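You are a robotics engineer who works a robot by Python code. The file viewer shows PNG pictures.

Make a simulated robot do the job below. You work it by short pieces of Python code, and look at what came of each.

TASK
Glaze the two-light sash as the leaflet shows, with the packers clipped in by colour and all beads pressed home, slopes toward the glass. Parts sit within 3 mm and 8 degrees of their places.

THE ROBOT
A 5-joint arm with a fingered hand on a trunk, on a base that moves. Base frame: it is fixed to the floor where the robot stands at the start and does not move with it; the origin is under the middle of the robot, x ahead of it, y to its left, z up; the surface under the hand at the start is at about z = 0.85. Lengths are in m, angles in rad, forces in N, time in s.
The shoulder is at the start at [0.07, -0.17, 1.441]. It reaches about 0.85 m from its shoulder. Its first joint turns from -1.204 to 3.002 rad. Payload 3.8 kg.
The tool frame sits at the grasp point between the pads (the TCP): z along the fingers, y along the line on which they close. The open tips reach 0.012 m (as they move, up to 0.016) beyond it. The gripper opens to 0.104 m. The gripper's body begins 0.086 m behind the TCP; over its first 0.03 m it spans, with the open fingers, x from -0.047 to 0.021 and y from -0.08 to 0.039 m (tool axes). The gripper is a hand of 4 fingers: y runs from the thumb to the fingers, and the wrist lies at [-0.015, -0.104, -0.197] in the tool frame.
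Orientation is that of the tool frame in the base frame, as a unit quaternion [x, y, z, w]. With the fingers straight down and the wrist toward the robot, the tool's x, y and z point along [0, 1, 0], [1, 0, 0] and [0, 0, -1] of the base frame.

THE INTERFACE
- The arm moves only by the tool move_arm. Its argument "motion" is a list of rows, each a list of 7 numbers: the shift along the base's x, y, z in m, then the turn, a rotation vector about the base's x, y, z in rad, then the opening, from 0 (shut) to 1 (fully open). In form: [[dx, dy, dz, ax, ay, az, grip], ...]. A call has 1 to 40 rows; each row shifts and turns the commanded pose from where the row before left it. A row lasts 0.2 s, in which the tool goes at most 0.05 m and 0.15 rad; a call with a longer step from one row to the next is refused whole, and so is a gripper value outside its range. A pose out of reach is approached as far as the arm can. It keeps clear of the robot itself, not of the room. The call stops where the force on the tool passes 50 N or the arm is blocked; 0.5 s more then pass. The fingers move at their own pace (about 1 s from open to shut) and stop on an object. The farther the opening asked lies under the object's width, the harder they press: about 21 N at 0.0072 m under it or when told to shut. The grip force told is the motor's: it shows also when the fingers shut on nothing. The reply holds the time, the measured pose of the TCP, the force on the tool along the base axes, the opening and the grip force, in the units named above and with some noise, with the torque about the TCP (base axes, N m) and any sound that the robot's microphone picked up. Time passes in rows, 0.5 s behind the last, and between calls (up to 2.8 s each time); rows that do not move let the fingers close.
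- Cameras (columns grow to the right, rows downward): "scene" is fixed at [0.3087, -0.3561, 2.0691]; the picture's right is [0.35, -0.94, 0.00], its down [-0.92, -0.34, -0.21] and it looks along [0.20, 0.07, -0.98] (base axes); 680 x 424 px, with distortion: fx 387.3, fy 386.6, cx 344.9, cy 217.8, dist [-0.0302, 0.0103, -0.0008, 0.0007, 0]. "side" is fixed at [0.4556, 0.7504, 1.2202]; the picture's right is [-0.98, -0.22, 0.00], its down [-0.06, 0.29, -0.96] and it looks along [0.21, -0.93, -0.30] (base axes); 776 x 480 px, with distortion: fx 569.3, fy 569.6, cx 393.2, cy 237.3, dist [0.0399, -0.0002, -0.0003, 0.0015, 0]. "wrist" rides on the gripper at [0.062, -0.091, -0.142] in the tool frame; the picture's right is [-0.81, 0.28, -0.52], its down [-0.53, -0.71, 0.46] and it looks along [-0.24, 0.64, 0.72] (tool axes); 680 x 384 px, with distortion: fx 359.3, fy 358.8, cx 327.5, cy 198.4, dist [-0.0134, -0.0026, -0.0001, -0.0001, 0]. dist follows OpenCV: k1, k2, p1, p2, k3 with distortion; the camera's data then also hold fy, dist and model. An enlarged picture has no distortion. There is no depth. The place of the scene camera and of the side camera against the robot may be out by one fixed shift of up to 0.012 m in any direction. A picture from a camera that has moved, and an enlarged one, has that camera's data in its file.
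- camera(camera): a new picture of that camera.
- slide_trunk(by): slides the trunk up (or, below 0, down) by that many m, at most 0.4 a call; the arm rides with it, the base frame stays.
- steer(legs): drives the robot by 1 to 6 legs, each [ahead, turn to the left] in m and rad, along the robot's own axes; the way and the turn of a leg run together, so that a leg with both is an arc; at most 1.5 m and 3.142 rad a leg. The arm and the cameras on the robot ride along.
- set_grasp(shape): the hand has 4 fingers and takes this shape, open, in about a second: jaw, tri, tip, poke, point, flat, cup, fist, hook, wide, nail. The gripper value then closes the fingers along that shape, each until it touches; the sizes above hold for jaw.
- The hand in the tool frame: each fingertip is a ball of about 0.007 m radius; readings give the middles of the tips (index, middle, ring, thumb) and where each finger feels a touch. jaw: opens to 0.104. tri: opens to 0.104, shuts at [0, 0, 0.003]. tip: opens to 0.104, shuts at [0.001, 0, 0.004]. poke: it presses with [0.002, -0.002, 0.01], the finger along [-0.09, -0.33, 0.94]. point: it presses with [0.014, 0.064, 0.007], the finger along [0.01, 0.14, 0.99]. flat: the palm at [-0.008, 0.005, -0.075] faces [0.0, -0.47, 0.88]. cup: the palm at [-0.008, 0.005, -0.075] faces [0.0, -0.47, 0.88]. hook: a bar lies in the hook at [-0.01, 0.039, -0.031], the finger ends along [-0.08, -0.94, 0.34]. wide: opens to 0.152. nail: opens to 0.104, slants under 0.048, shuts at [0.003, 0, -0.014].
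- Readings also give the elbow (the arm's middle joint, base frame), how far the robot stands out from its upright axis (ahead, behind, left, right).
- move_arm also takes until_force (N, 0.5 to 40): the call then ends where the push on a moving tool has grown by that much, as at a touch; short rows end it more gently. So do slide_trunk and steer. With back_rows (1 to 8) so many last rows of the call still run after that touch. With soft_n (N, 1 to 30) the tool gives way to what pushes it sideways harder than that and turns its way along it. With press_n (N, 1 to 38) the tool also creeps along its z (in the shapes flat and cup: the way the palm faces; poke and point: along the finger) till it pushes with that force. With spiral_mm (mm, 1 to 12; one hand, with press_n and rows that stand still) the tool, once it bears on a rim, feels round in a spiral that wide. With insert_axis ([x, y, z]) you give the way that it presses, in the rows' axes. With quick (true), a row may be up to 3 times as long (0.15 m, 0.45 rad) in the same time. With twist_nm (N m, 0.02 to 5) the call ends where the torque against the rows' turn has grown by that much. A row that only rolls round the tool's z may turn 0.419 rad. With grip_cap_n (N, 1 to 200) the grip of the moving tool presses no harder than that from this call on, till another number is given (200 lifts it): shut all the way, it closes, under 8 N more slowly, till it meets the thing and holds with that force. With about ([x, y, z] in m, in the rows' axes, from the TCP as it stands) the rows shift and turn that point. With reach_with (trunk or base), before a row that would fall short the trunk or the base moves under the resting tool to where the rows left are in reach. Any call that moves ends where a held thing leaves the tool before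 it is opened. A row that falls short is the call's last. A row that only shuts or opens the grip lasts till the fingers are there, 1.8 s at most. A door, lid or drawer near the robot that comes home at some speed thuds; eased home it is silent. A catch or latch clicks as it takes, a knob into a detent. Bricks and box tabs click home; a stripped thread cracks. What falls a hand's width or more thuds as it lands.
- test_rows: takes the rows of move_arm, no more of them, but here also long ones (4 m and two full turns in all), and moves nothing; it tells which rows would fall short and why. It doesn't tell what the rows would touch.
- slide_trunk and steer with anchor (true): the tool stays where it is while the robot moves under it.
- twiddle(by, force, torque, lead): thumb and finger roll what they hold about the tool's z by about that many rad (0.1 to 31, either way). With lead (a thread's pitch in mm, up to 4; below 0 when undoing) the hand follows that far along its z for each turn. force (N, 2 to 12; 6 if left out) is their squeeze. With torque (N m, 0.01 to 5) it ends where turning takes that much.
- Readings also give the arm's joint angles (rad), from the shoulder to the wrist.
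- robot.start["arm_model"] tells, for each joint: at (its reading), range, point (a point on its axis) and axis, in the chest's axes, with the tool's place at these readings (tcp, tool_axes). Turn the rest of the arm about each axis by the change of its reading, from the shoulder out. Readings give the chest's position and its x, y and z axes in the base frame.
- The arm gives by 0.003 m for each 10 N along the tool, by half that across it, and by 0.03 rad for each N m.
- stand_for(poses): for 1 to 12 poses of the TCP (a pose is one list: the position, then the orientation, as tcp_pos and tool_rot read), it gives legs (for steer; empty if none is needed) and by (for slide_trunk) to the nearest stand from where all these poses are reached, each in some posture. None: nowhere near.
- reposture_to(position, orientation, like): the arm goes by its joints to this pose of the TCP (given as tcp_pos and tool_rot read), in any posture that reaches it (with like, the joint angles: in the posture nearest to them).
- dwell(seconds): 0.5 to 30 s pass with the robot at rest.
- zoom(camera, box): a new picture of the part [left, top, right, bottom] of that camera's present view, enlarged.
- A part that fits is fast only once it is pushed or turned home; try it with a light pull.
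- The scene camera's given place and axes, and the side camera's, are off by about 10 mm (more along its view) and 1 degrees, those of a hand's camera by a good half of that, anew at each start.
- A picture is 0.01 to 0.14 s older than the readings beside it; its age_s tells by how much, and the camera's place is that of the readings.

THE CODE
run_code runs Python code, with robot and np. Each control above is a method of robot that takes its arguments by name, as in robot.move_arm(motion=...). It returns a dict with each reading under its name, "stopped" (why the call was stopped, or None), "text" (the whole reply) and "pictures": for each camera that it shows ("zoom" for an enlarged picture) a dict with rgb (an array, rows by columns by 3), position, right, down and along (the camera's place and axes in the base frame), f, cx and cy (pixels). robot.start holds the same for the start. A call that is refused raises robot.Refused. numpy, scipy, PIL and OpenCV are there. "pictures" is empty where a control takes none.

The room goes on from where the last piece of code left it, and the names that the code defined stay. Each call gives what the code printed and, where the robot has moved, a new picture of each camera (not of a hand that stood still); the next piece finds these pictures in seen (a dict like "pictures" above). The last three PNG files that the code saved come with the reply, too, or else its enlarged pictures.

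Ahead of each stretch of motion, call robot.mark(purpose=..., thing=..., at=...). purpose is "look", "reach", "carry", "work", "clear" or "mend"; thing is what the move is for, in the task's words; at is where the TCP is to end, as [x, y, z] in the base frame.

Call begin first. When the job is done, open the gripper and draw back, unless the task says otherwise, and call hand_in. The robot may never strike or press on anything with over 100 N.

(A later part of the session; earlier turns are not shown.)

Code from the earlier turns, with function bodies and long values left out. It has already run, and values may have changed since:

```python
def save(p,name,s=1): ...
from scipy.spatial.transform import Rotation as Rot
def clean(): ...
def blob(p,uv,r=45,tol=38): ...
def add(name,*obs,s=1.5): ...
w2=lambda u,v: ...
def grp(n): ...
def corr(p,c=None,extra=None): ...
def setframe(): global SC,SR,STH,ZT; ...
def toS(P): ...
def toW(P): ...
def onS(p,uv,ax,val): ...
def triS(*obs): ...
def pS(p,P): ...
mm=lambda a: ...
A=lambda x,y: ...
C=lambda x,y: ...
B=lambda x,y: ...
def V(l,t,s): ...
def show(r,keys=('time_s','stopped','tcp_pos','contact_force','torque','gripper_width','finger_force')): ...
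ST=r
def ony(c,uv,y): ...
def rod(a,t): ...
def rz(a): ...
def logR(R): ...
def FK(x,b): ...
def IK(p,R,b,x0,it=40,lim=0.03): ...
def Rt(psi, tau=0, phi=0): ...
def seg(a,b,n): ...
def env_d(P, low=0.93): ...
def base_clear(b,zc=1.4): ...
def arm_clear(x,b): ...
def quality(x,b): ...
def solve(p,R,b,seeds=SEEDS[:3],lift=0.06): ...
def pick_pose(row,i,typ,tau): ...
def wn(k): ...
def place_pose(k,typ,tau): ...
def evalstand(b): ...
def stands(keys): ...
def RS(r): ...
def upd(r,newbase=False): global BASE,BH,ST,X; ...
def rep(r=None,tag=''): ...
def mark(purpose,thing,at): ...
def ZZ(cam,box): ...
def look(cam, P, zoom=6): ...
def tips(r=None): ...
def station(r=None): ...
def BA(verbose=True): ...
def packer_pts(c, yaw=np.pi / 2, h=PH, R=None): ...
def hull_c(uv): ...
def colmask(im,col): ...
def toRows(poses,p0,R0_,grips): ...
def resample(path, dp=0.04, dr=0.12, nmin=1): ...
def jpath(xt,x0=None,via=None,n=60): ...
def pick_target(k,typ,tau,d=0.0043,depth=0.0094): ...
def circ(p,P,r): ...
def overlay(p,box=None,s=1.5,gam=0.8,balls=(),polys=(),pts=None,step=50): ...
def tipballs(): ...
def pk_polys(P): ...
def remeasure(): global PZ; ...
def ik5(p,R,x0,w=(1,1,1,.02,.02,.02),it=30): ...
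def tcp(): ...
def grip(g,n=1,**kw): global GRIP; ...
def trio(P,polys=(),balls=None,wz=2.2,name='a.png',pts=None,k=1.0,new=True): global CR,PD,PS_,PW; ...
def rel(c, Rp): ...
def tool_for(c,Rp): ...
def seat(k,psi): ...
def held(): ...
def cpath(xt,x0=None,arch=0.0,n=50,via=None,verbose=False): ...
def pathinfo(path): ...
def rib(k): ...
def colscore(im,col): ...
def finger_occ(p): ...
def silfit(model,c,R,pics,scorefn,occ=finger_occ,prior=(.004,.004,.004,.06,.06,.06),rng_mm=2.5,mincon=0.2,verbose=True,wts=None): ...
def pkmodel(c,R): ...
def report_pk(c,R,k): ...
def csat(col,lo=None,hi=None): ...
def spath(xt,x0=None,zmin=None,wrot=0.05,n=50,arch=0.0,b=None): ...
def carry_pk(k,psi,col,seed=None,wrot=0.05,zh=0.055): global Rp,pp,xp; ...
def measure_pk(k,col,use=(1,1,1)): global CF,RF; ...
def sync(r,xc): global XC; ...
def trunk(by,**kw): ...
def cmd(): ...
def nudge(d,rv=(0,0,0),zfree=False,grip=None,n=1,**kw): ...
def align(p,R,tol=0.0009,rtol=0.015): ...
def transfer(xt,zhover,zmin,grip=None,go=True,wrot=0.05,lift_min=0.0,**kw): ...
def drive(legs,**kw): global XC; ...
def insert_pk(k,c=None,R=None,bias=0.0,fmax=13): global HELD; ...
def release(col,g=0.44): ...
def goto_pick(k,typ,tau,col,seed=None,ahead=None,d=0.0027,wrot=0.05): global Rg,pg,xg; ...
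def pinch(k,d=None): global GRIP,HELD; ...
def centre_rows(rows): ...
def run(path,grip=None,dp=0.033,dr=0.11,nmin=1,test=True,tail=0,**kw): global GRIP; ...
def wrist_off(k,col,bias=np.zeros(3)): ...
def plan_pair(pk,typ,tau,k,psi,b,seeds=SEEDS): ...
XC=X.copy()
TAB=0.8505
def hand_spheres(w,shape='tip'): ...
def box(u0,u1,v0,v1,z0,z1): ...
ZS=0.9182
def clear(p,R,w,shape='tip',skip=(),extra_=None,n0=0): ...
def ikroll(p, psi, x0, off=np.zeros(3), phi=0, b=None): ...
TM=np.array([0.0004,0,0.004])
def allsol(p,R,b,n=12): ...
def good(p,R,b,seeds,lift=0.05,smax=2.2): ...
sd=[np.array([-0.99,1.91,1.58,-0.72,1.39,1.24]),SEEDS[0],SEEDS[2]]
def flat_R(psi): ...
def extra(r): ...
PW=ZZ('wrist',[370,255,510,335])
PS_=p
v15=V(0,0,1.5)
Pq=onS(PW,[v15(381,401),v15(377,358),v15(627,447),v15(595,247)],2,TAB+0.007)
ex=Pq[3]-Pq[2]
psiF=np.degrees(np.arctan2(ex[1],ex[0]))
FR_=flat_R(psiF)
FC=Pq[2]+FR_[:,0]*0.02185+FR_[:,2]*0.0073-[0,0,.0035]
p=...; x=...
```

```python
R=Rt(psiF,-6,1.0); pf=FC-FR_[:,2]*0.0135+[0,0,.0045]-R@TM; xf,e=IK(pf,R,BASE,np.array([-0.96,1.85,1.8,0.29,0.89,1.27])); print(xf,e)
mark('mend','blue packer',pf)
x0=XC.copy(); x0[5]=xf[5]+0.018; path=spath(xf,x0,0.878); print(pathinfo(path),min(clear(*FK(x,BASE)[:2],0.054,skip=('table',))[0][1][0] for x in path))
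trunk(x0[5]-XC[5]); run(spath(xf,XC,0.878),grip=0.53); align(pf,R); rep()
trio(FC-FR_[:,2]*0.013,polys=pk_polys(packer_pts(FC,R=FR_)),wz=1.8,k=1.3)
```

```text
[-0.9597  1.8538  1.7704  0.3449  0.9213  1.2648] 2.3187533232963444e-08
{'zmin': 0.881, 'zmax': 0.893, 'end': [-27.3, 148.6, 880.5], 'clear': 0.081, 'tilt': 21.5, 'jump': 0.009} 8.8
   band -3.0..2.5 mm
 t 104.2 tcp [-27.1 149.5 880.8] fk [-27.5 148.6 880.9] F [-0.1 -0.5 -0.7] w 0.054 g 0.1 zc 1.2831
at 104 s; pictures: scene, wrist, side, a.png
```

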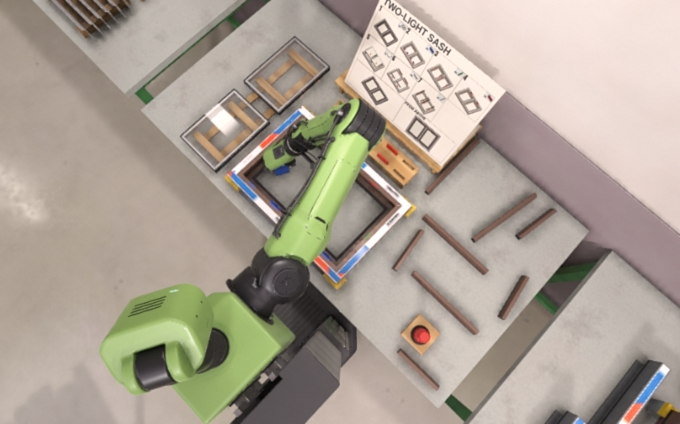

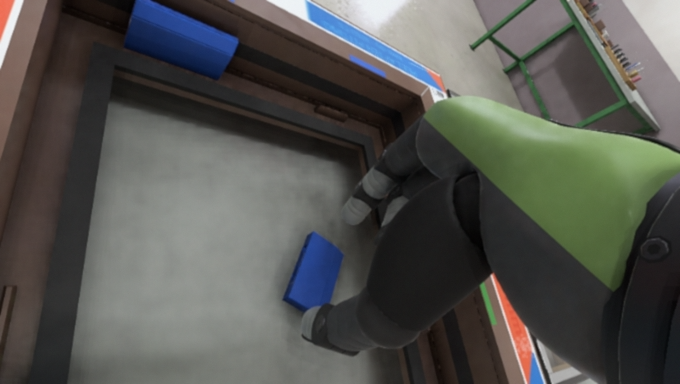

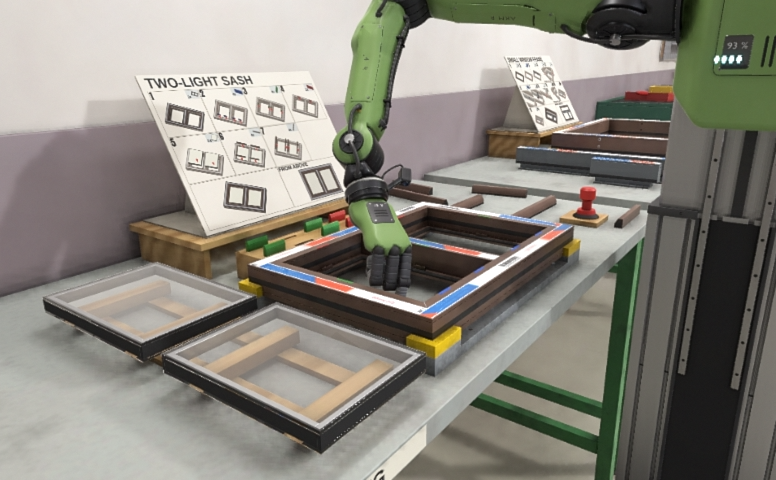

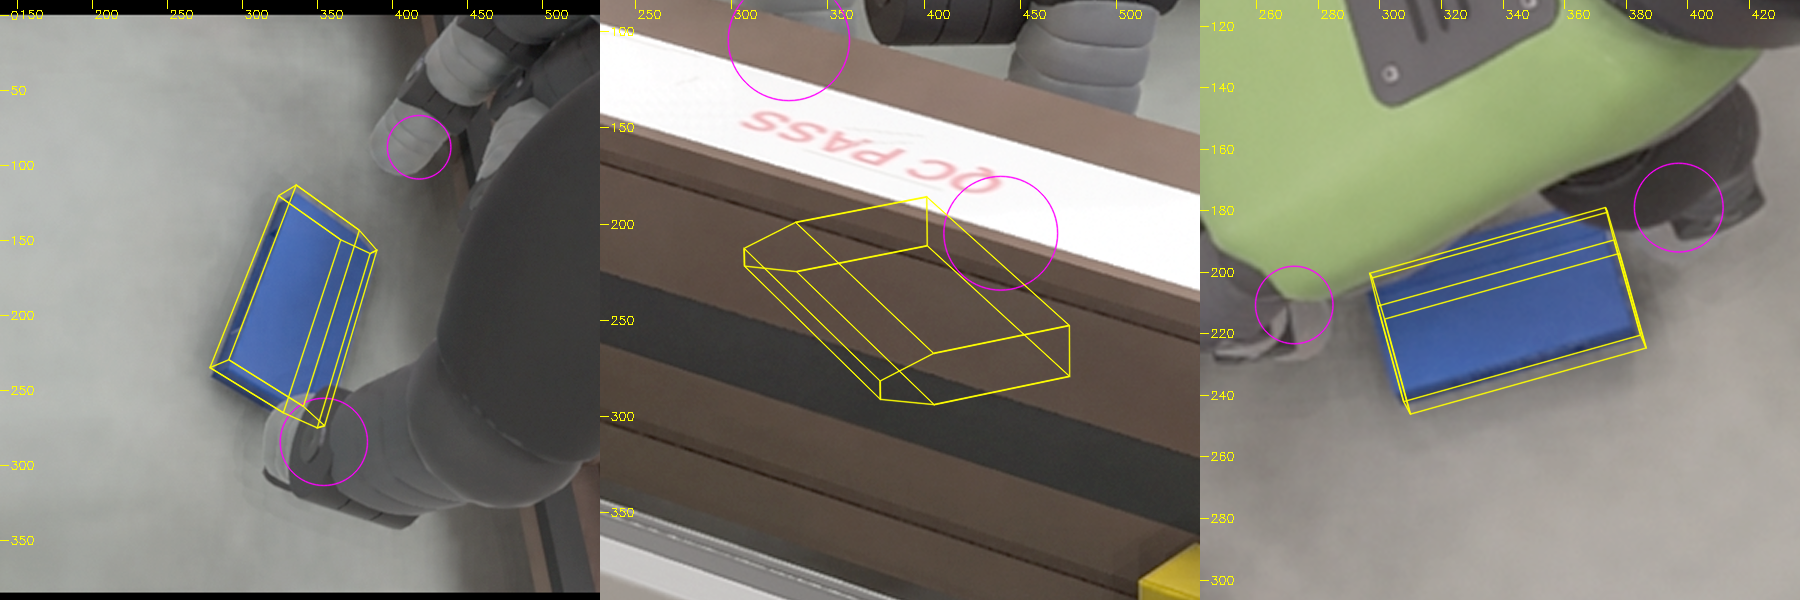

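```python
trunk(-0.024,until_force=4); rep(); print(mm(tips()[[0,3]]))
if ST['stopped']:
    trunk(-0.0012); rep()
    grip(0.30,grip_cap_n=7); rep(); print(ST['fingertips'])
    if ST['gripper_width']>0.036:
        trunk(0.012); rep(); print(ST['fingertips'])
trio(FC-FR_[:,2]*0.013+[0,0,.01],wz=2.2,k=1.3)
```

```text
t 106.1 tcp [-27.6 148.3 864.1] fk [-27.7 148.  863.5] F [ 0.1 -0.5  0.8] w 0.0538 g 0.0 zc 1.2664 the force on the tool changed by as much as was asked; the commanded pose is now the measured one {'touch': [None, None, None, [0.0028, -0.0385, 0.0121]]}
[[-56.4 166.4 861.2]
 [  3.4 131.2 860.6]]
 t 106.9 tcp [-28.  149.3 863.3] fk [-27.7 150.  862.8] F [ 0.5 -0.3  7.6] w 0.0566 g 0.1 zc 1.2644  {'touch': [None, None, None, [0.0035, -0.0417, 0.0121]]}
 t 108.2 tcp [-27.1 149.3 862.6] fk [-27.8 149.1 862.1] F [ 1.4 -0.3  6.1] w 0.0381 g 4.8 zc 1.2643  {'touch': [[0.0011, 0.0169, 0.007], None, None, [0.0019, -0.0332, 0.0076]]}
[[-0.0001, 0.0213, 0.0049], [-0.0076, -0.003, -0.0523], [-0.0241, -0.0077, -0.0606], [-0.0002, -0.0331, 0.0027]]
 t 109.4 tcp [-27.6 148.  873.1] fk [-27.6 148.5 873.4] F [-0.6 -0.7  0.3] w 0.0326 g 0.0 zc 1.2756 the held thing left the tool; the commanded pose is now the measured one 
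[[0.0004, 0.0226, 0.0045], [-0.0084, -0.0036, -0.0479], [-0.0248, -0.0071, -0.0569], [0.0003, -0.0243, 0.0027]]
at 109 s; pictures: scene, wrist, side, a.png
```

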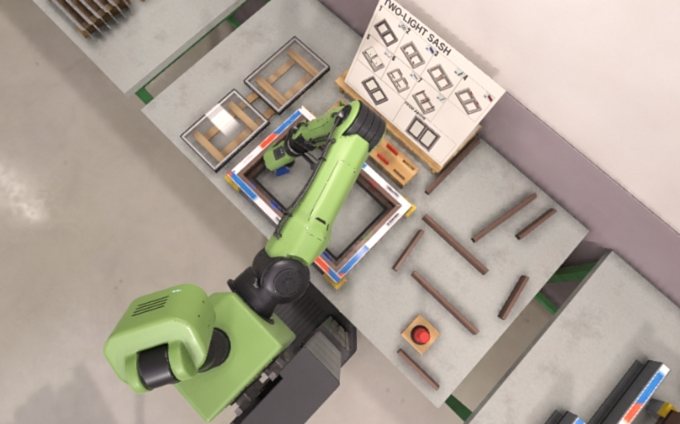

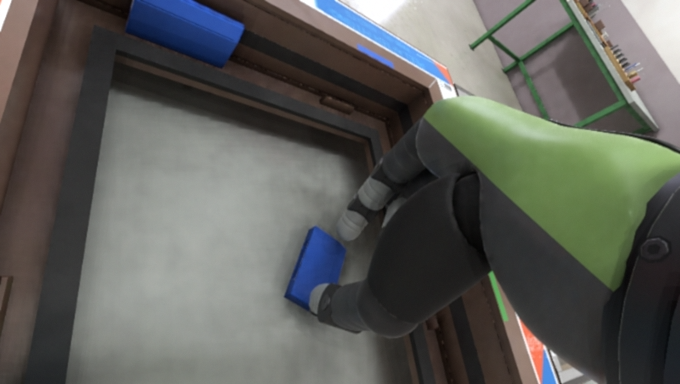

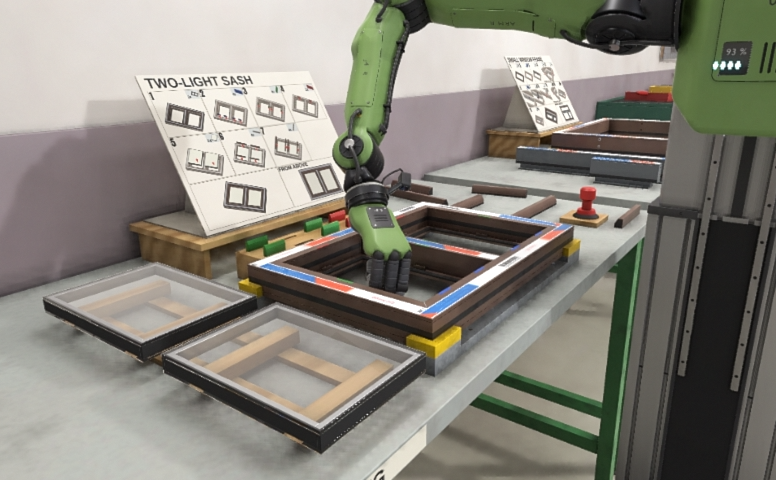

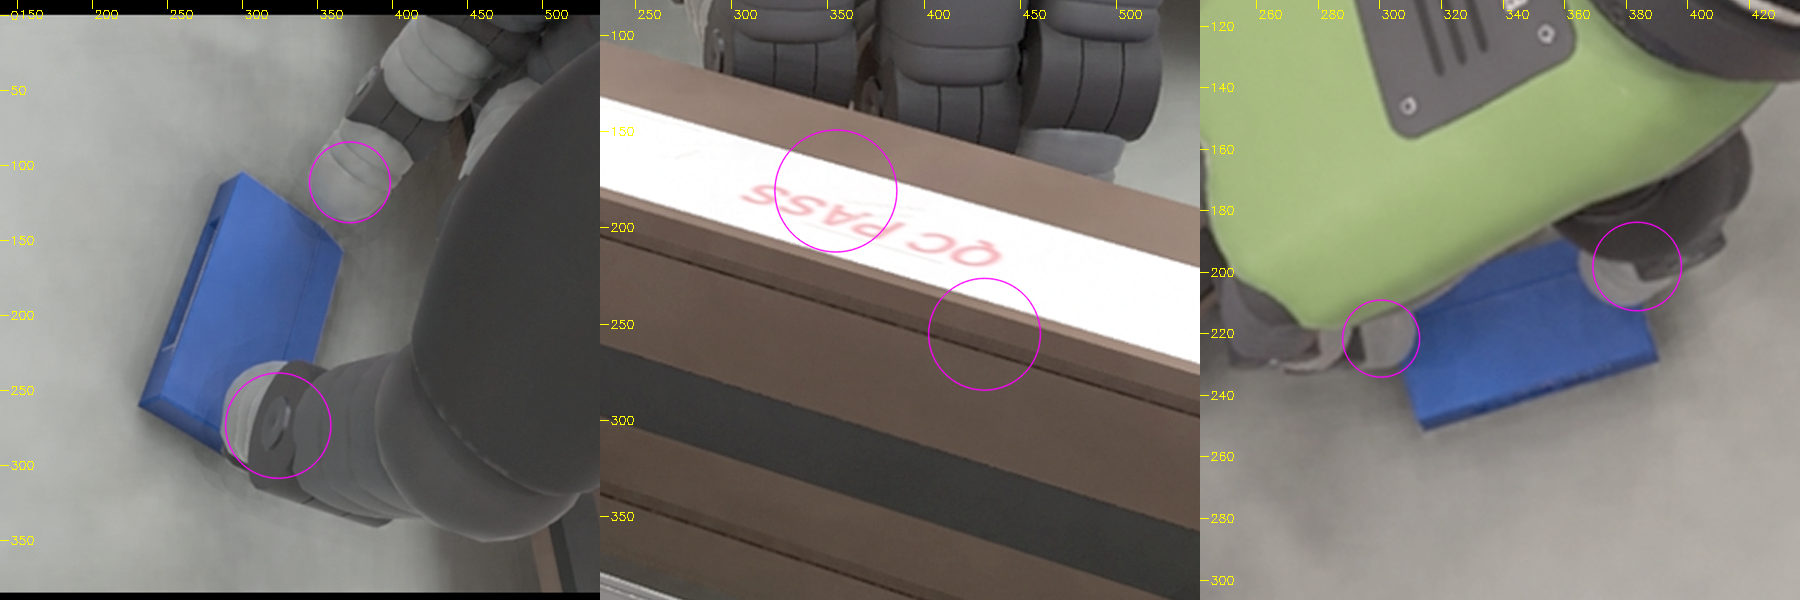

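```python
def fitflat(pics,c0,R0_):
    c,R=silfit(pkmodel,c0,R0_,pics,csat('b'),occ=finger_occ,prior=(.006,.006,.0003,.002,.002,.1),mincon=0.4,rng_mm=4); return c,R
FC0=FC+[0.003,-0.0018,0]
FC,FR_=fitflat([PS_,PW],FC0,FR_); psiF=np.degrees(np.arctan2(FR_[1,0],FR_[0,0])); print(mm(FC),psiF)
trio(FC-FR_[:,2]*0.013,polys=pk_polys(packer_pts(FC,R=FR_)),new=False,k=1.3)
```

```text
fit d [-2.   2.  -1.1] rot deg [0.  0.1 0.8] [('scene', 37, 0.1), ('wrist', 30, 0.29)]
[-19.8 160.7 852.9] 151.66575102295272
at 109 s; pictures: a.png
```

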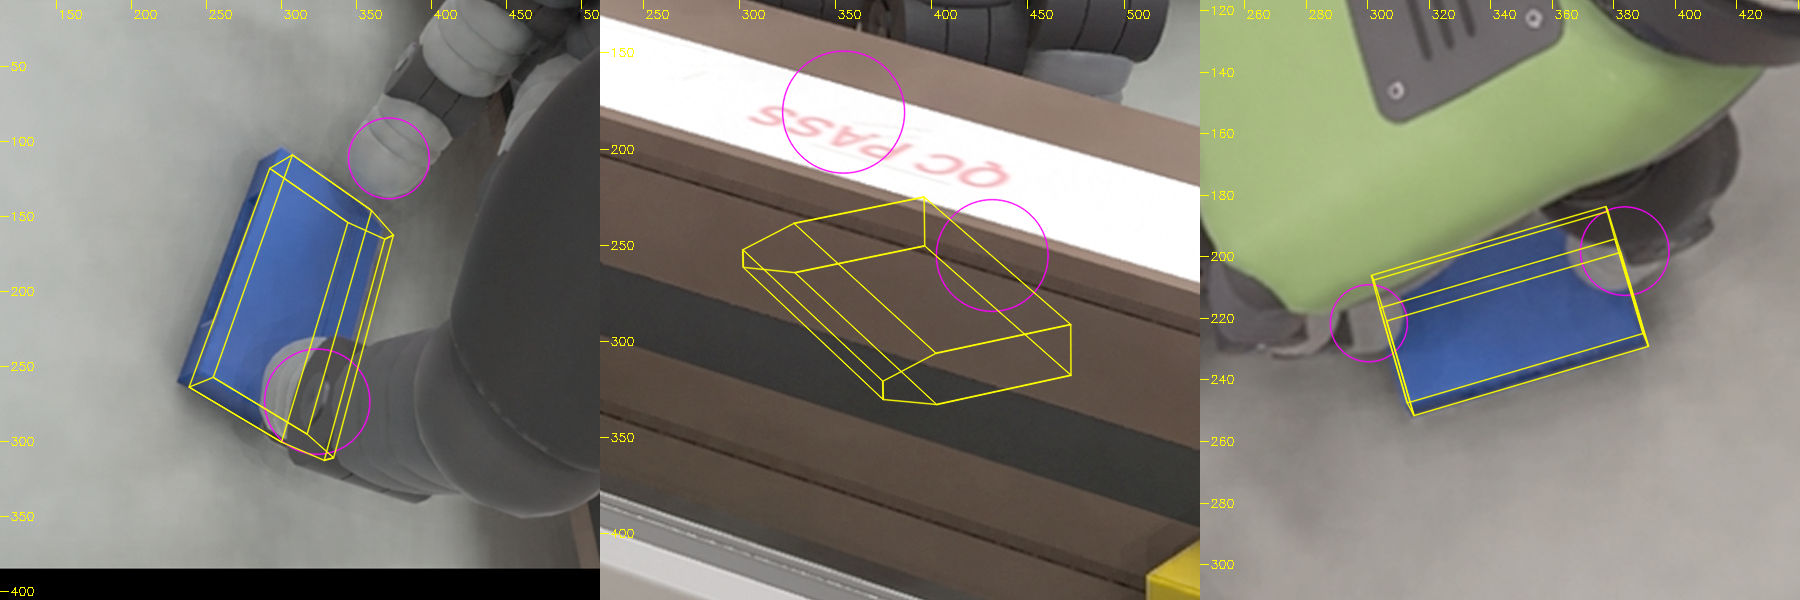

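```python
sd2=sd+[np.array([-0.6,0.8,2.2,-1.7,2.0,1.35])]
for P_ in((-0.02,0.11),(0.02,0.11),(0.02,0.125)):
    print(P_,[(ps,None if (x:=good(np.r_[P_,0.862],Rt(ps,0),BASE,sd2,0.08,2.5)) is None else x.round(2).tolist()) for ps in(0,20,40,60,170,180)])
for P_ in((0.0,0.2225),(0.05,0.2225),(-0.05,0.2225),(0.0,0),(0.06,0)):
    print(P_,[(ps,None if (x:=good(np.r_[P_,0.93],Rt(ps,0),BASE,sd2,0.03,2.5)) is None else x.round(2).tolist()) for ps in(0,15,165,180)])
```

```text
(-0.02, 0.11) [(0, None), (20, [-0.29, 0.68, 2.2, -1.76, 1.47, 1.29]), (40, [-0.43, 0.69, 2.07, -1.31, 1.27, 1.34]), (60, None), (170, None), (180, None)]
(0.02, 0.11) [(0, [-0.2, 0.66, 2.0, -1.84, 1.69, 1.31]), (20, [-0.34, 0.69, 1.97, -1.5, 1.5, 1.35]), (40, [-0.42, 0.68, 1.83, -1.08, 1.26, 1.4]), (60, [-1.04, 1.7, 2.11, -0.85, 2.14, 1.29]), (170, None), (180, None)]
(0.02, 0.125) [(0, [-0.14, 0.65, 1.99, -1.88, 1.65, 1.3]), (20, [-0.28, 0.67, 1.95, -1.52, 1.47, 1.34]), (40, [-0.36, 0.65, 1.78, -1.09, 1.21, 1.4]), (60, None), (170, None), (180, None)]
(0.0, 0.2225) [(0, None), (15, None), (165, [-0.88, 2.16, 1.43, 0.92, 1.07, 1.22]), (180, [-0.92, 2.25, 1.33, 1.12, 0.9, 1.2])]
(0.05, 0.2225) [(0, None), (15, [0.11, 0.62, 1.73, -1.66, 1.3, 1.36]), (165, [-0.91, 2.13, 1.23, 1.09, 1.04, 1.2]), (180, None)]
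(-0.05, 0.2225) [(0, None), (15, None), (165, [-0.83, 2.2, 1.6, 0.78, 1.14, 1.21]), (180, [-0.85, 2.29, 1.51, 0.99, 0.97, 1.19])]
(0.0, 0) [(0, [-0.6, 0.74, 2.21, -1.74, 1.96, 1.4]), (15, [-0.74, 0.88, 2.27, -1.55, 1.91, 1.39]), (165, None), (180, None)]
(0.06, 0) [(0, None), (15, [-0.71, 0.86, 1.95, -1.25, 1.88, 1.46]), (165, None), (180, None)]
at 109 s; pictures: none, as the robot has not moved
```

```python
TAB=0.850
R=Rt(psiF,-4,-2.5); pf=FC-FR_[:,2]*0.0145; pf[2]=0.868; pf=pf-R@TM; xf,e=IK(pf,R,BASE,XC)
run(jpath(xf,XC,n=8),grip=0.51,tail=1); rep()
trunk(-0.016,until_force=3); rep(); print(mm(tips()[[0,3]]))
if ST['stopped']:
    trunk(-0.0005); grip(0.30,grip_cap_n=9); rep(); print(ST['fingertips'])
    trio(FC-FR_[:,2]*0.013,wz=2.6,k=1.3)
```

```text
t 110.3 tcp [-27.8 147.9 869.1] fk [-27.  147.8 870. ] F [ 0.6 -0.1  0. ] w 0.0522 g 0.1 zc 1.2747  
 t 111.6 tcp [-27.6 149.  862.1] fk [-27.9 147.5 862.9] F [0.5 0.2 0.8] w 0.0521 g 0.1 zc 1.2675 the force on the tool changed by as much as was asked; the commanded pose is now the measured one {'touch': [[0.0028, 0.0358, 0.0118], None, None, None]}
[[-56.8 165.  856.9]
 [  3.5 132.2 860.5]]
 t 113.3 tcp [-27.6 147.7 864.2] fk [-27.5 148.1 864.4] F [0.6 0.4 1.3] w 0.0395 g 5.3 zc 1.269  {'touch': [[0.0012, 0.0201, 0.006], None, None, [0.0011, -0.023, 0.0083]]}
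[[0.0009, 0.0264, 0.0047], [-0.0089, -0.003, -0.0536], [-0.0249, -0.0071, -0.0613], [-0.0005, -0.0254, 0.0034]]
at 113 s; pictures: scene, wrist, side, a.png
```

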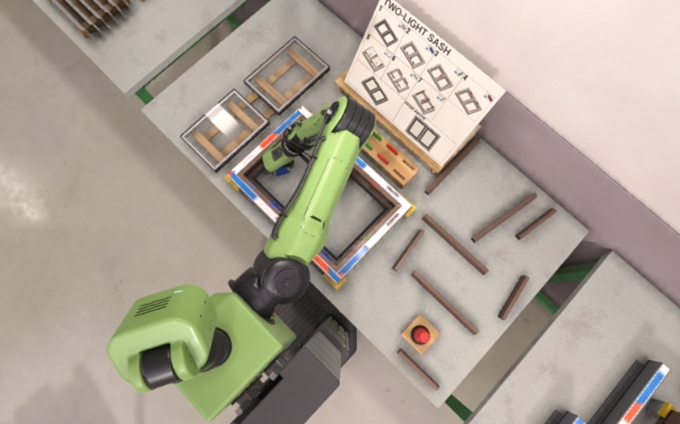

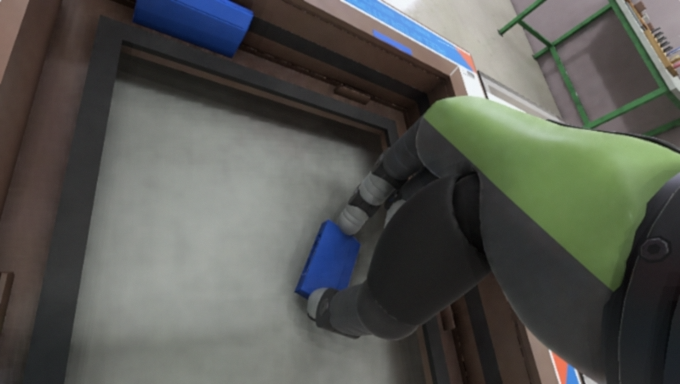

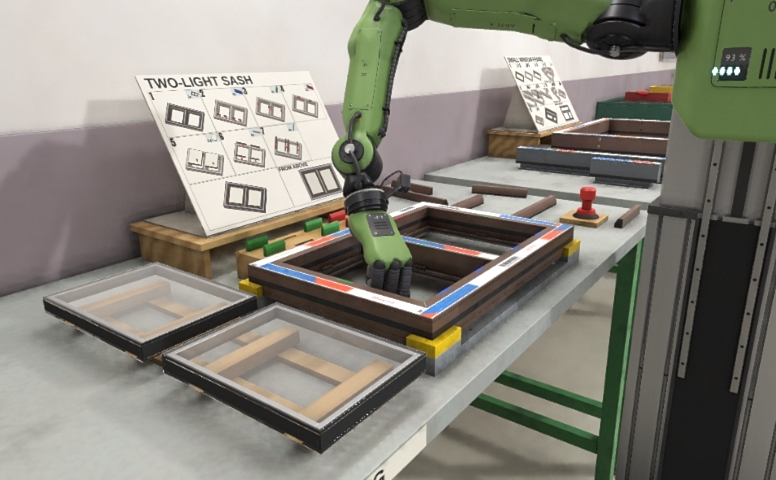

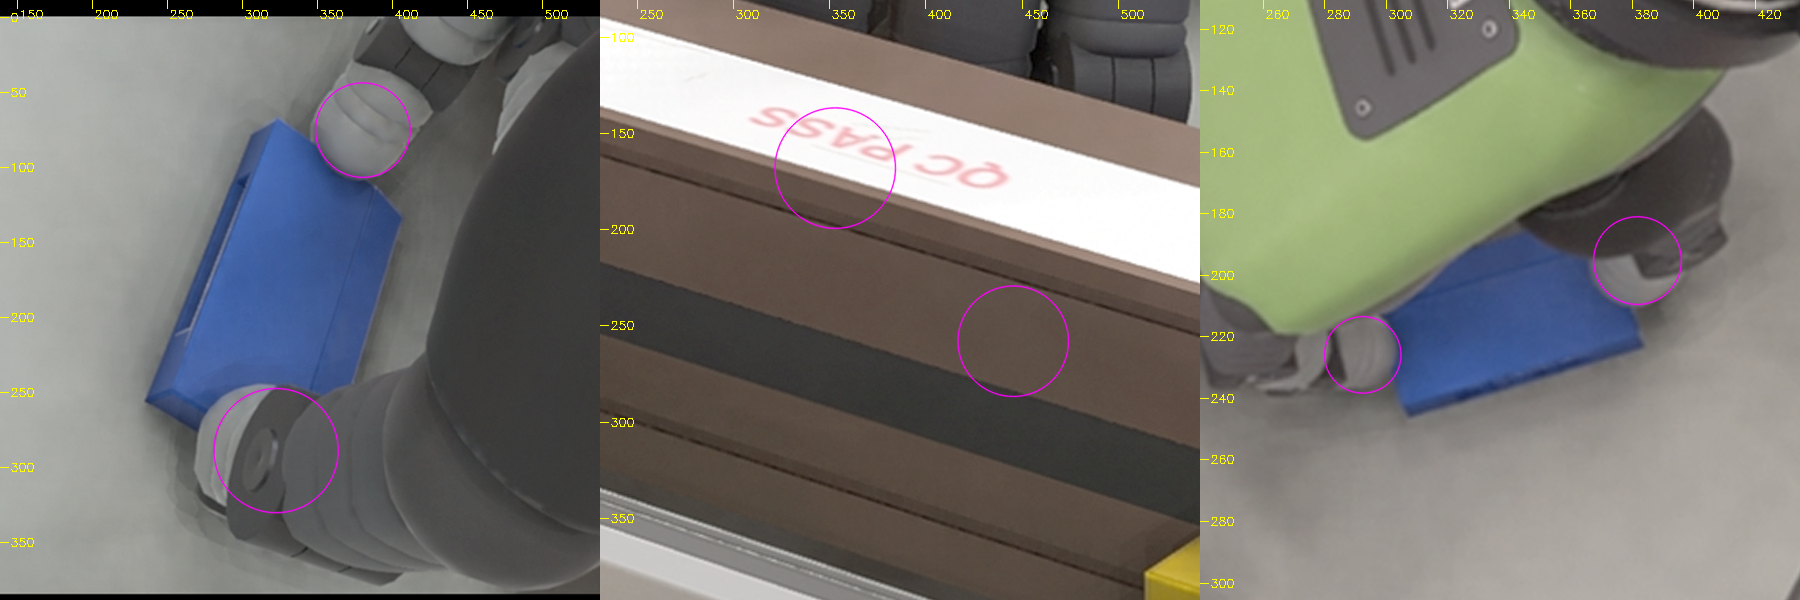

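```python
nudge([0,0,0],rv=Rot.from_rotvec(-np.radians(1.8)*cmd()[1][:,0]).as_rotvec()); rep()
trunk(-0.003); rep(); print(ST['fingertips'],mm(tips()[[0,3]]))
```

```text
t 113.9 tcp [-29.  147.7 863.5] fk [-28.7 148.1 863.2] F [ 2.  -0.8  4.8] w 0.0399 g 4.9 zc 1.2674  {'touch': [[0.0011, 0.0208, 0.0059], None, None, [0.0003, -0.0235, 0.0067]]}
 t 114.6 tcp [-30.9 148.1 862.6] fk [-29.3 149.3 862.6] F [ 0.6 -2.2 13.6] w 0.0401 g 5.3 zc 1.2655  {'touch': [[0.0021, 0.0233, 0.0093], None, None, [-0.0001, -0.0241, 0.0067]]}
[[0.0011, 0.0254, 0.0036], [-0.0083, -0.0035, -0.0537], [-0.0255, -0.0063, -0.061], [0.0, -0.028, 0.003]] [[-53.5 159.5 858.2]
 [ -6.1 134.9 860.4]]
at 115 s; pictures: scene, wrist, side
```

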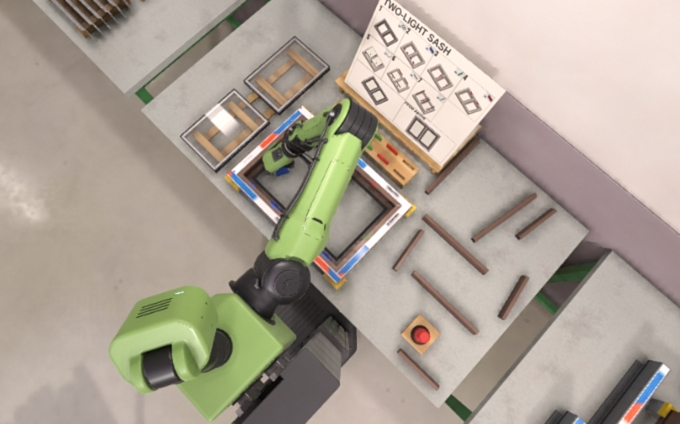

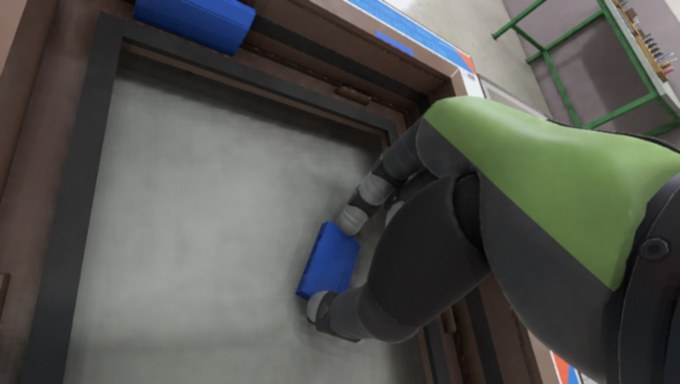

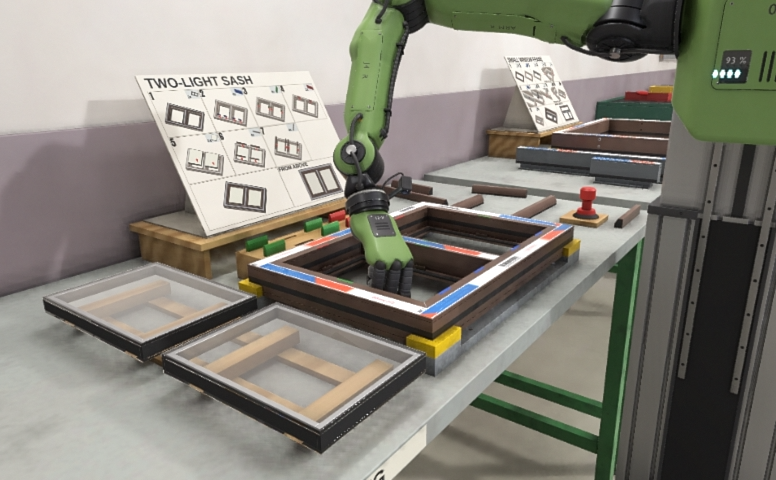

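```python
pc,Rc=cmd(); q0=pc+Rc@TM; ps0=np.degrees(np.arctan2(Rc[1,1],Rc[0,1])); print(mm(q0),ps0)
for p1,ps in(((0.02,0.115),115),((0.02,0.115),125),((0.0,0.12),120),((0.01,0.125),125),((0.0,0.125),130),((-0.02,0.125),125),((-0.03,0.13),120)):
    x=XC;o=[]
    for t in np.linspace(0,1,4):
        x,e,ta=ikroll(q0+(np.r_[p1,q0[2]+.002]-q0)*t,ps0+(ps-ps0)*t,x,TM,phi=-0.7); o.append(round(ta))
    print(p1,ps,o)
```

```text
[-27.9 147.2 856.2] 151.2014757977117
(0.02, 0.115) 115 [-5, 6, 15, 23]
(0.02, 0.115) 125 [-5, 5, 12, 18]
(0.0, 0.12) 120 [-5, 5, 13, 20]
(0.01, 0.125) 125 [-5, 3, 10, 16]
(0.0, 0.125) 130 [-5, 3, 9, 14]
(-0.02, 0.125) 125 [-5, 3, 10, 16]
(-0.03, 0.13) 120 [-5, 3, 10, 17]
at 115 s; pictures: none, as the robot has not moved
```

```python
path=[XC.copy()]; x=XC; p1=np.array([0.01,0.122,q0[2]+0.0018])
for t in np.linspace(0,1,30)[1:]:
    q=q0+(p1-q0)*t; q[2]=q0[2]+0.0018*min(1,t*6)
    x,e,ta=ikroll(q,ps0+(122-ps0)*t,x,TM,phi=-0.7); path.append(x)
run(np.array(path),dp=0.008,dr=0.07); rep(); print(ST['fingertips'])
trio(np.array([0.01,0.122,0.855]),wz=2.2,k=1.3)
```

```text
band -3.0..3.0 mm
 t 117.1 tcp [  9.6 124.3 863.1] fk [  9.7 123.9 862.7] F [-1.3  2.   6.6] w 0.0384 g 5.4 zc 1.2648  {'touch': [[-0.0008, 0.0229, 0.0061], None, None, [-0.0013, -0.0212, 0.0056]]}
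[[-0.0006, 0.0283, 0.0044], [-0.0078, -0.0042, -0.0532], [-0.0255, -0.0063, -0.061], [0.0005, -0.0242, 0.0028]]
at 117 s; pictures: scene, wrist, side, a.png
```

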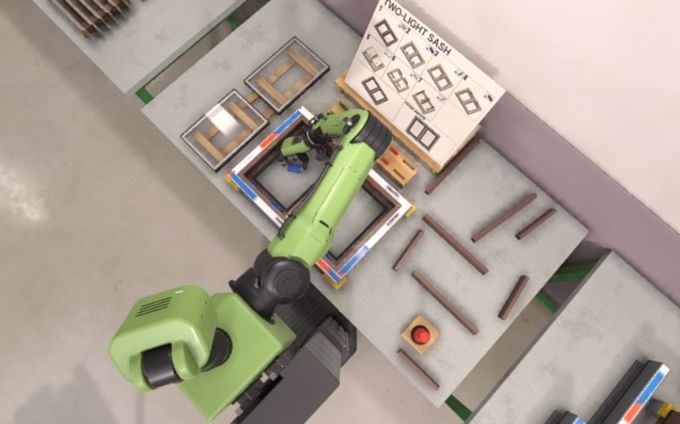

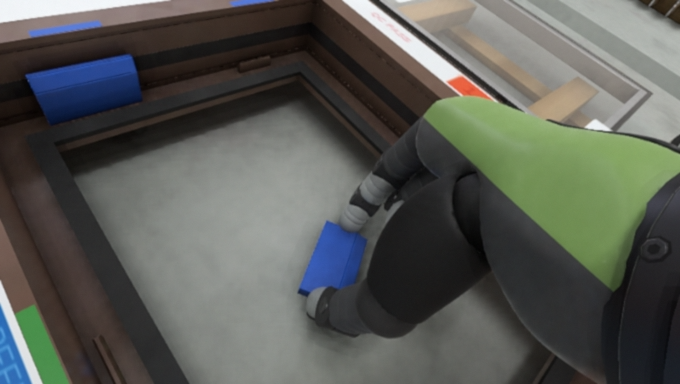

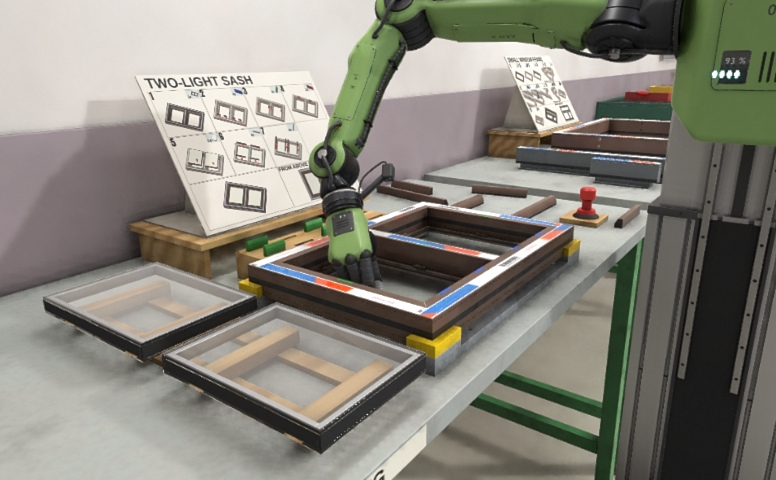

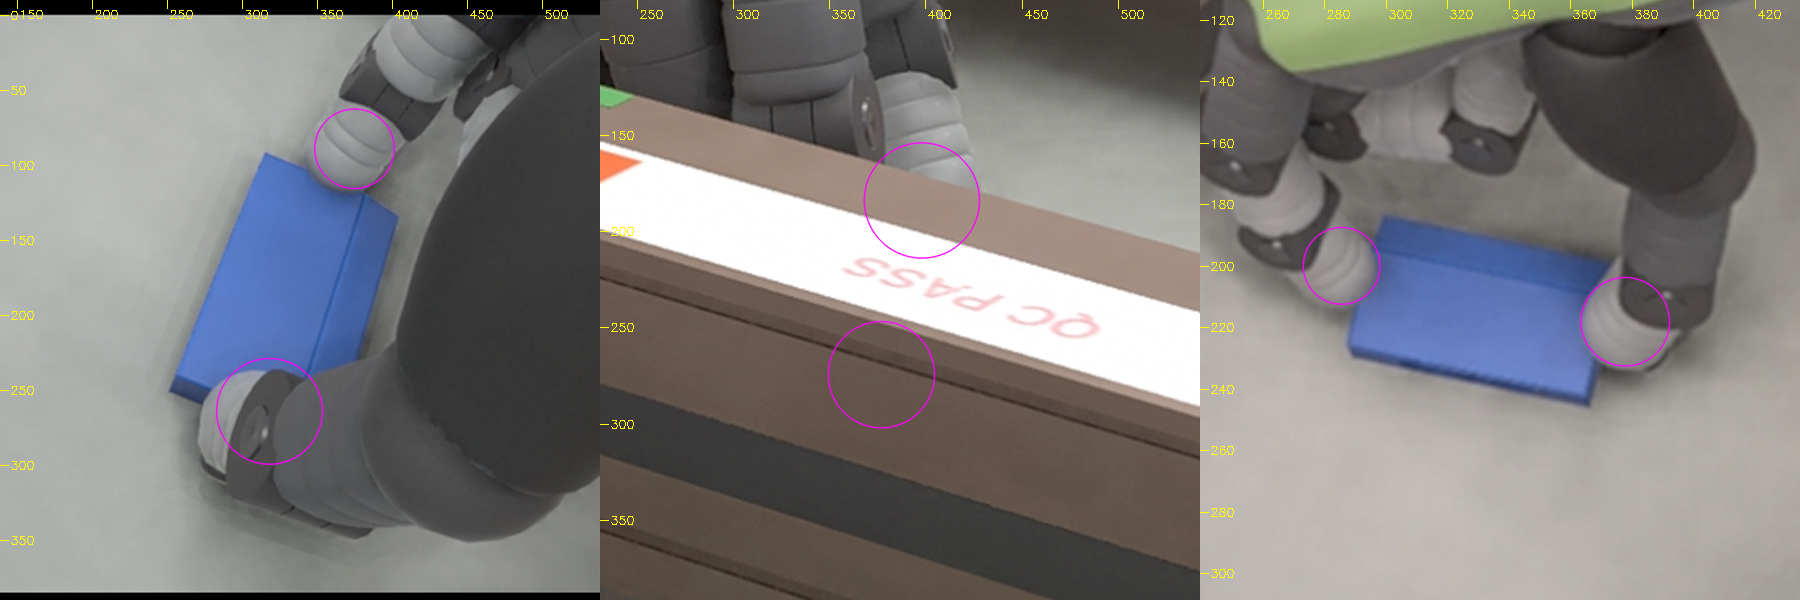

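```python
mark('mend','blue packer',[0.01,0.122,0.862])
grip(0.52,grip_cap_n=200); trunk(0.085); rep()
r=robot.set_grasp(shape='nail'); upd(r); GRIP=1.0; print(r['fingertips'])
PS_=look('scene',[0.01,0.122,0.855])
FR0=flat_R(122); FC0=np.array([0.009,0.1245,TAB+0.0035])+FR0[:,2]*0.0135
PW=look('wrist',FC0,2.5)
FC,FR_=fitflat([PS_,PW],FC0,FR0); psiF=np.degrees(np.arctan2(FR_[1,0],FR_[0,0])); print(mm(FC),psiF)
save(np.hstack([overlay(PS_,[240,110,440,310],s=3,polys=pk_polys(packer_pts(FC,R=FR_))),overlay(PW,[190,40,490,340],s=2,polys=pk_polys(packer_pts(FC,R=FR_)))]),'b.png')
R=Rt(psiF-90,0); pn=FC-FR_[:,2]*0.013+[-0,0,0.004]; xn=good(pn,R,BASE,[np.array([-0.4,0.69,1.9,-1.3,1.4,1.37])],0.05); print(xn)
path=spath(xn,np.r_[XC[:5],xn[5]+0.075],0.93); print(XC[5],pathinfo(path))
```

```text
t 120.7 tcp [  9.6 124.4 946.4] fk [  9.1 124.8 947.2] F [0.4 0.4 0.6] w 0.0534 g 0.1 zc 1.3482  
[[0.0003, 0.0583, 0.003], [-0.0074, -0.0035, -0.0476], [-0.0252, -0.0073, -0.0565], [0.0001, -0.0584, 0.002]]
fit d [-2.1  0.4 -1.7] rot deg [-0.   0.   2.2] [('scene', 76, 0.64), ('wrist', 54, 0.55)]
[ 18.4 132.1 851.8] 124.24262825915442
[-0.3541  0.6669  1.9288 -1.2925  1.3033  1.3562]
code40:16: RuntimeWarning: invalid value encountered in arccos
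  F=[FK(x,BASE) for x in path]; P=np.array([f[0] for f in F]); tl=np.degrees(np.arccos([-f[1][2,2] for f in F]))
1.3490953203779652 {'zmin': 0.931, 'zmax': 1.029, 'end': [7.6, 124.8, 930.8], 'clear': 0.144, 'tilt': nan, 'jump': 0.042}
at 122 s; pictures: scene, wrist, side, b.png
```

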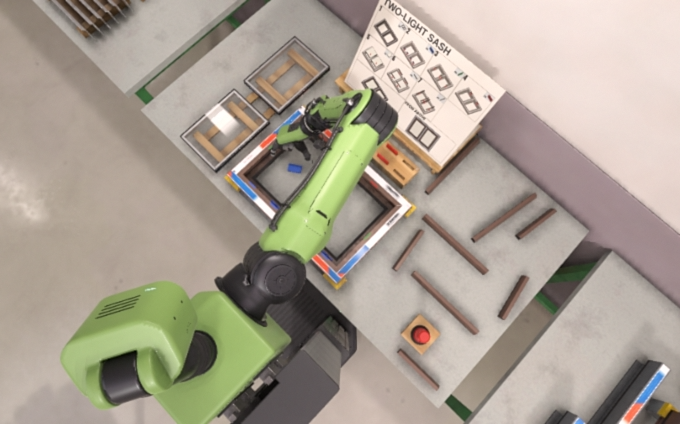

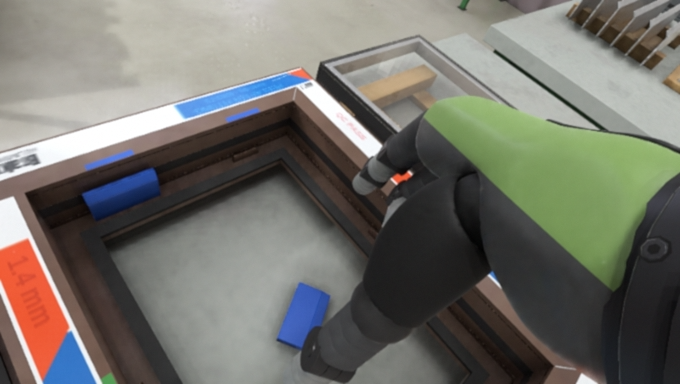

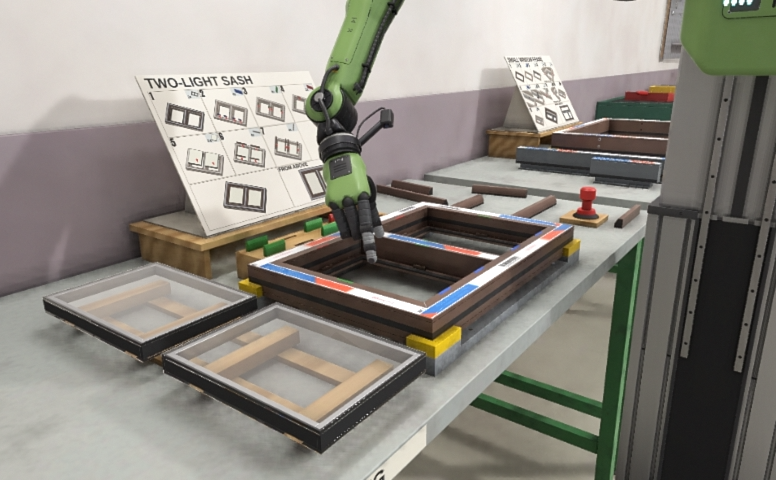

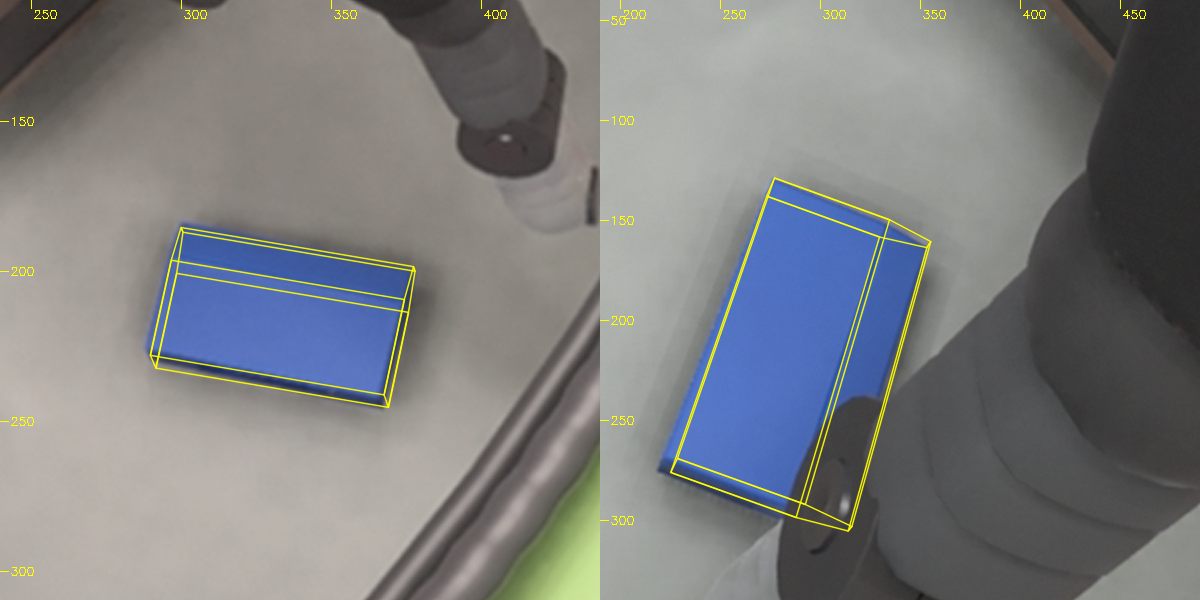

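```python
FC=FC+[-0.0003,0.0008,0]; FC[2]=TAB+0.0035
pn=FC-FR_[:,2]*0.013; pn[2]=0.856; xn,e=IK(pn,R,BASE,xn)
transfer(xn,0.07,0.925,grip=0.35); print(ST['fingertips'])
p=look('side',tips()[[0,3]].mean(0)+[0,0,.01]); save(overlay(p,s=1.6,balls=tipballs()),'a.png')
```

```text
lift 0.0769 {'zmin': 0.926, 'zmax': 1.024, 'end': [7.3, 125.6, 926.0], 'clear': 0.139, 'tilt': nan, 'jump': 0.042}
   band -2.5..2.5 mm
 t 129.9 tcp [  6.6 127.6 927.7] fk [  6.2 126.8 928.1] F [ 0.5 -0.3  0.2] w 0.036 g 0.0 zc 1.4265  
[[0.0013, 0.0259, -0.0141], [-0.0089, -0.0045, -0.0475], [-0.0253, -0.007, -0.0549], [0.0023, -0.0261, -0.0144]]
at 130 s; pictures: scene, wrist, side, a.png
```

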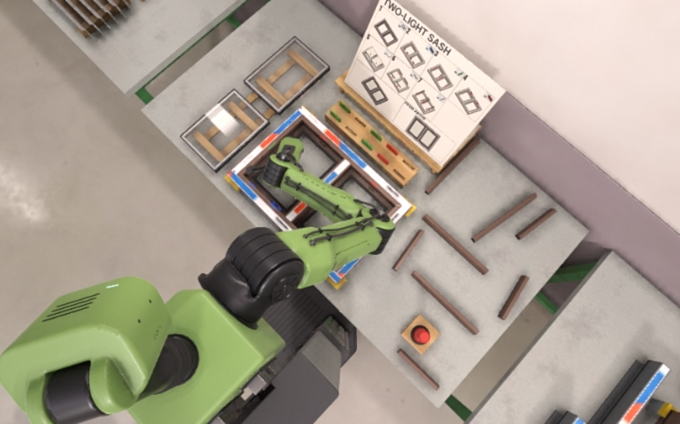

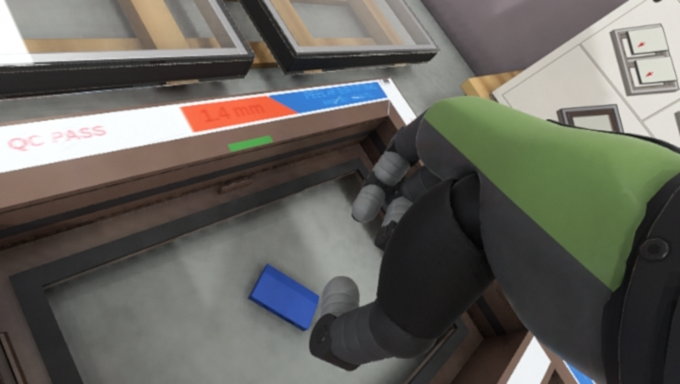

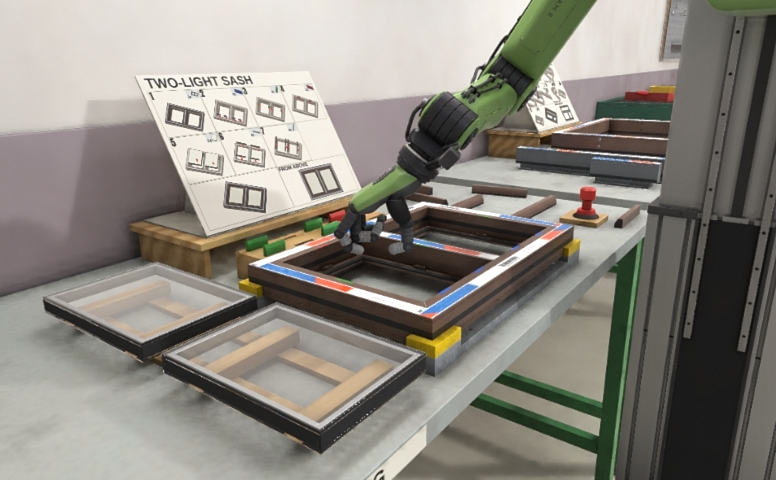

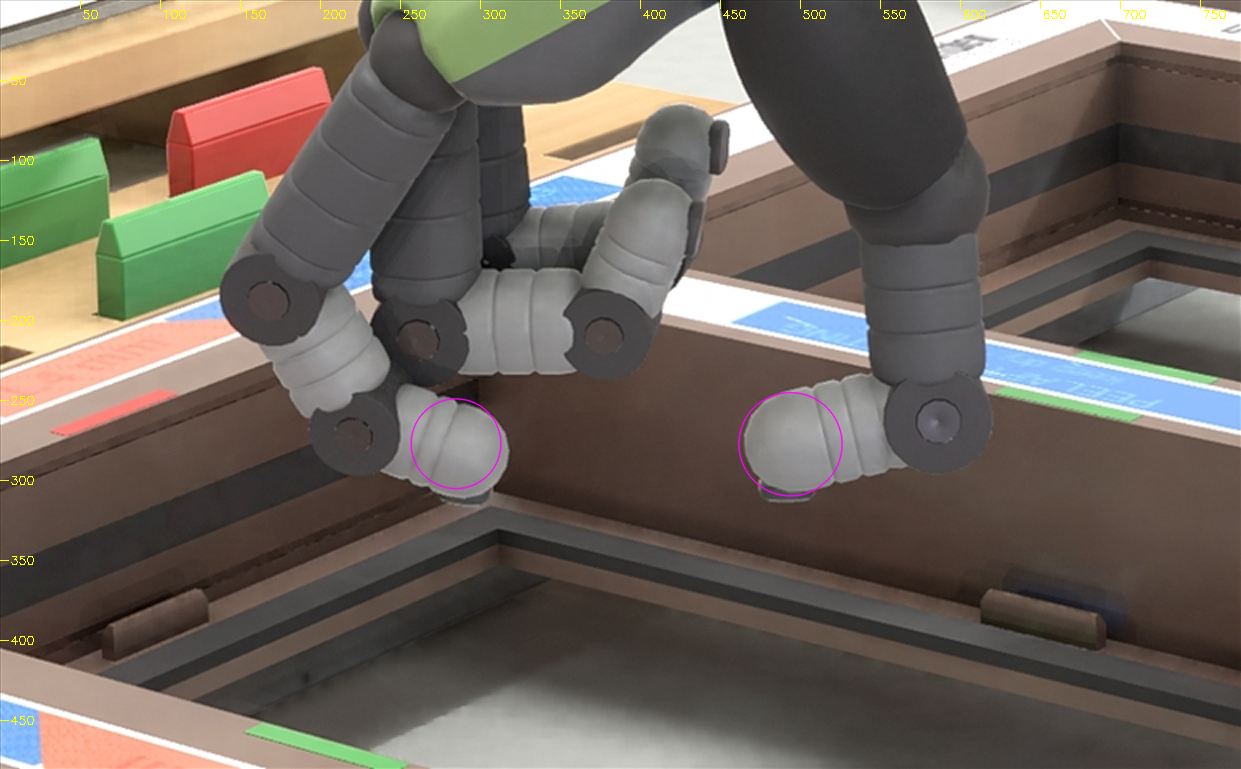

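```python
TN=np.array([0.0018,0,-0.0142])
pn=FC-FR_[:,2]*0.013-R@TN; pn[2]=0.85; align(pn,R)
trunk(0.855-tcp()[2]); rep()
trunk(-0.014,until_force=3); rep(); print(mm(tips()[[0,3]]))
PW=look('wrist',FC-FR_[:,2]*0.013,3); save(overlay(PW,s=1.6,gam=.6,balls=tipballs(),polys=pk_polys(packer_pts(FC,R=FR_))),'a.png')
```

```text
aligned t 130.4 tcp [  7.3 125.8 925.1] fk [  7.9 125.  925.5] F [ 0.2 -1.1 -0.1] w 0.036 g 0.1 zc 1.4265  
 t 131.8 tcp [  8.6 125.  854.5] fk [  8.3 125.6 855.3] F [ 0.1 -0.4  0.4] w 0.036 g 0.0 zc 1.3585  
 t 133.4 tcp [  8.9 125.4 843.7] fk [  8.9 125.6 843.8] F [ 0.2 -0.4  1.7] w 0.0361 g 0.1 zc 1.3434 the force on the tool changed by as much as was asked; the commanded pose is now the measured one {'touch': [[0.0054, 0.0219, -0.0057], None, None, None]}
[[ 28.4 140.6 858.2]
 [-14.  112.5 857.9]]
at 133 s; pictures: scene, wrist, side, a.png
```

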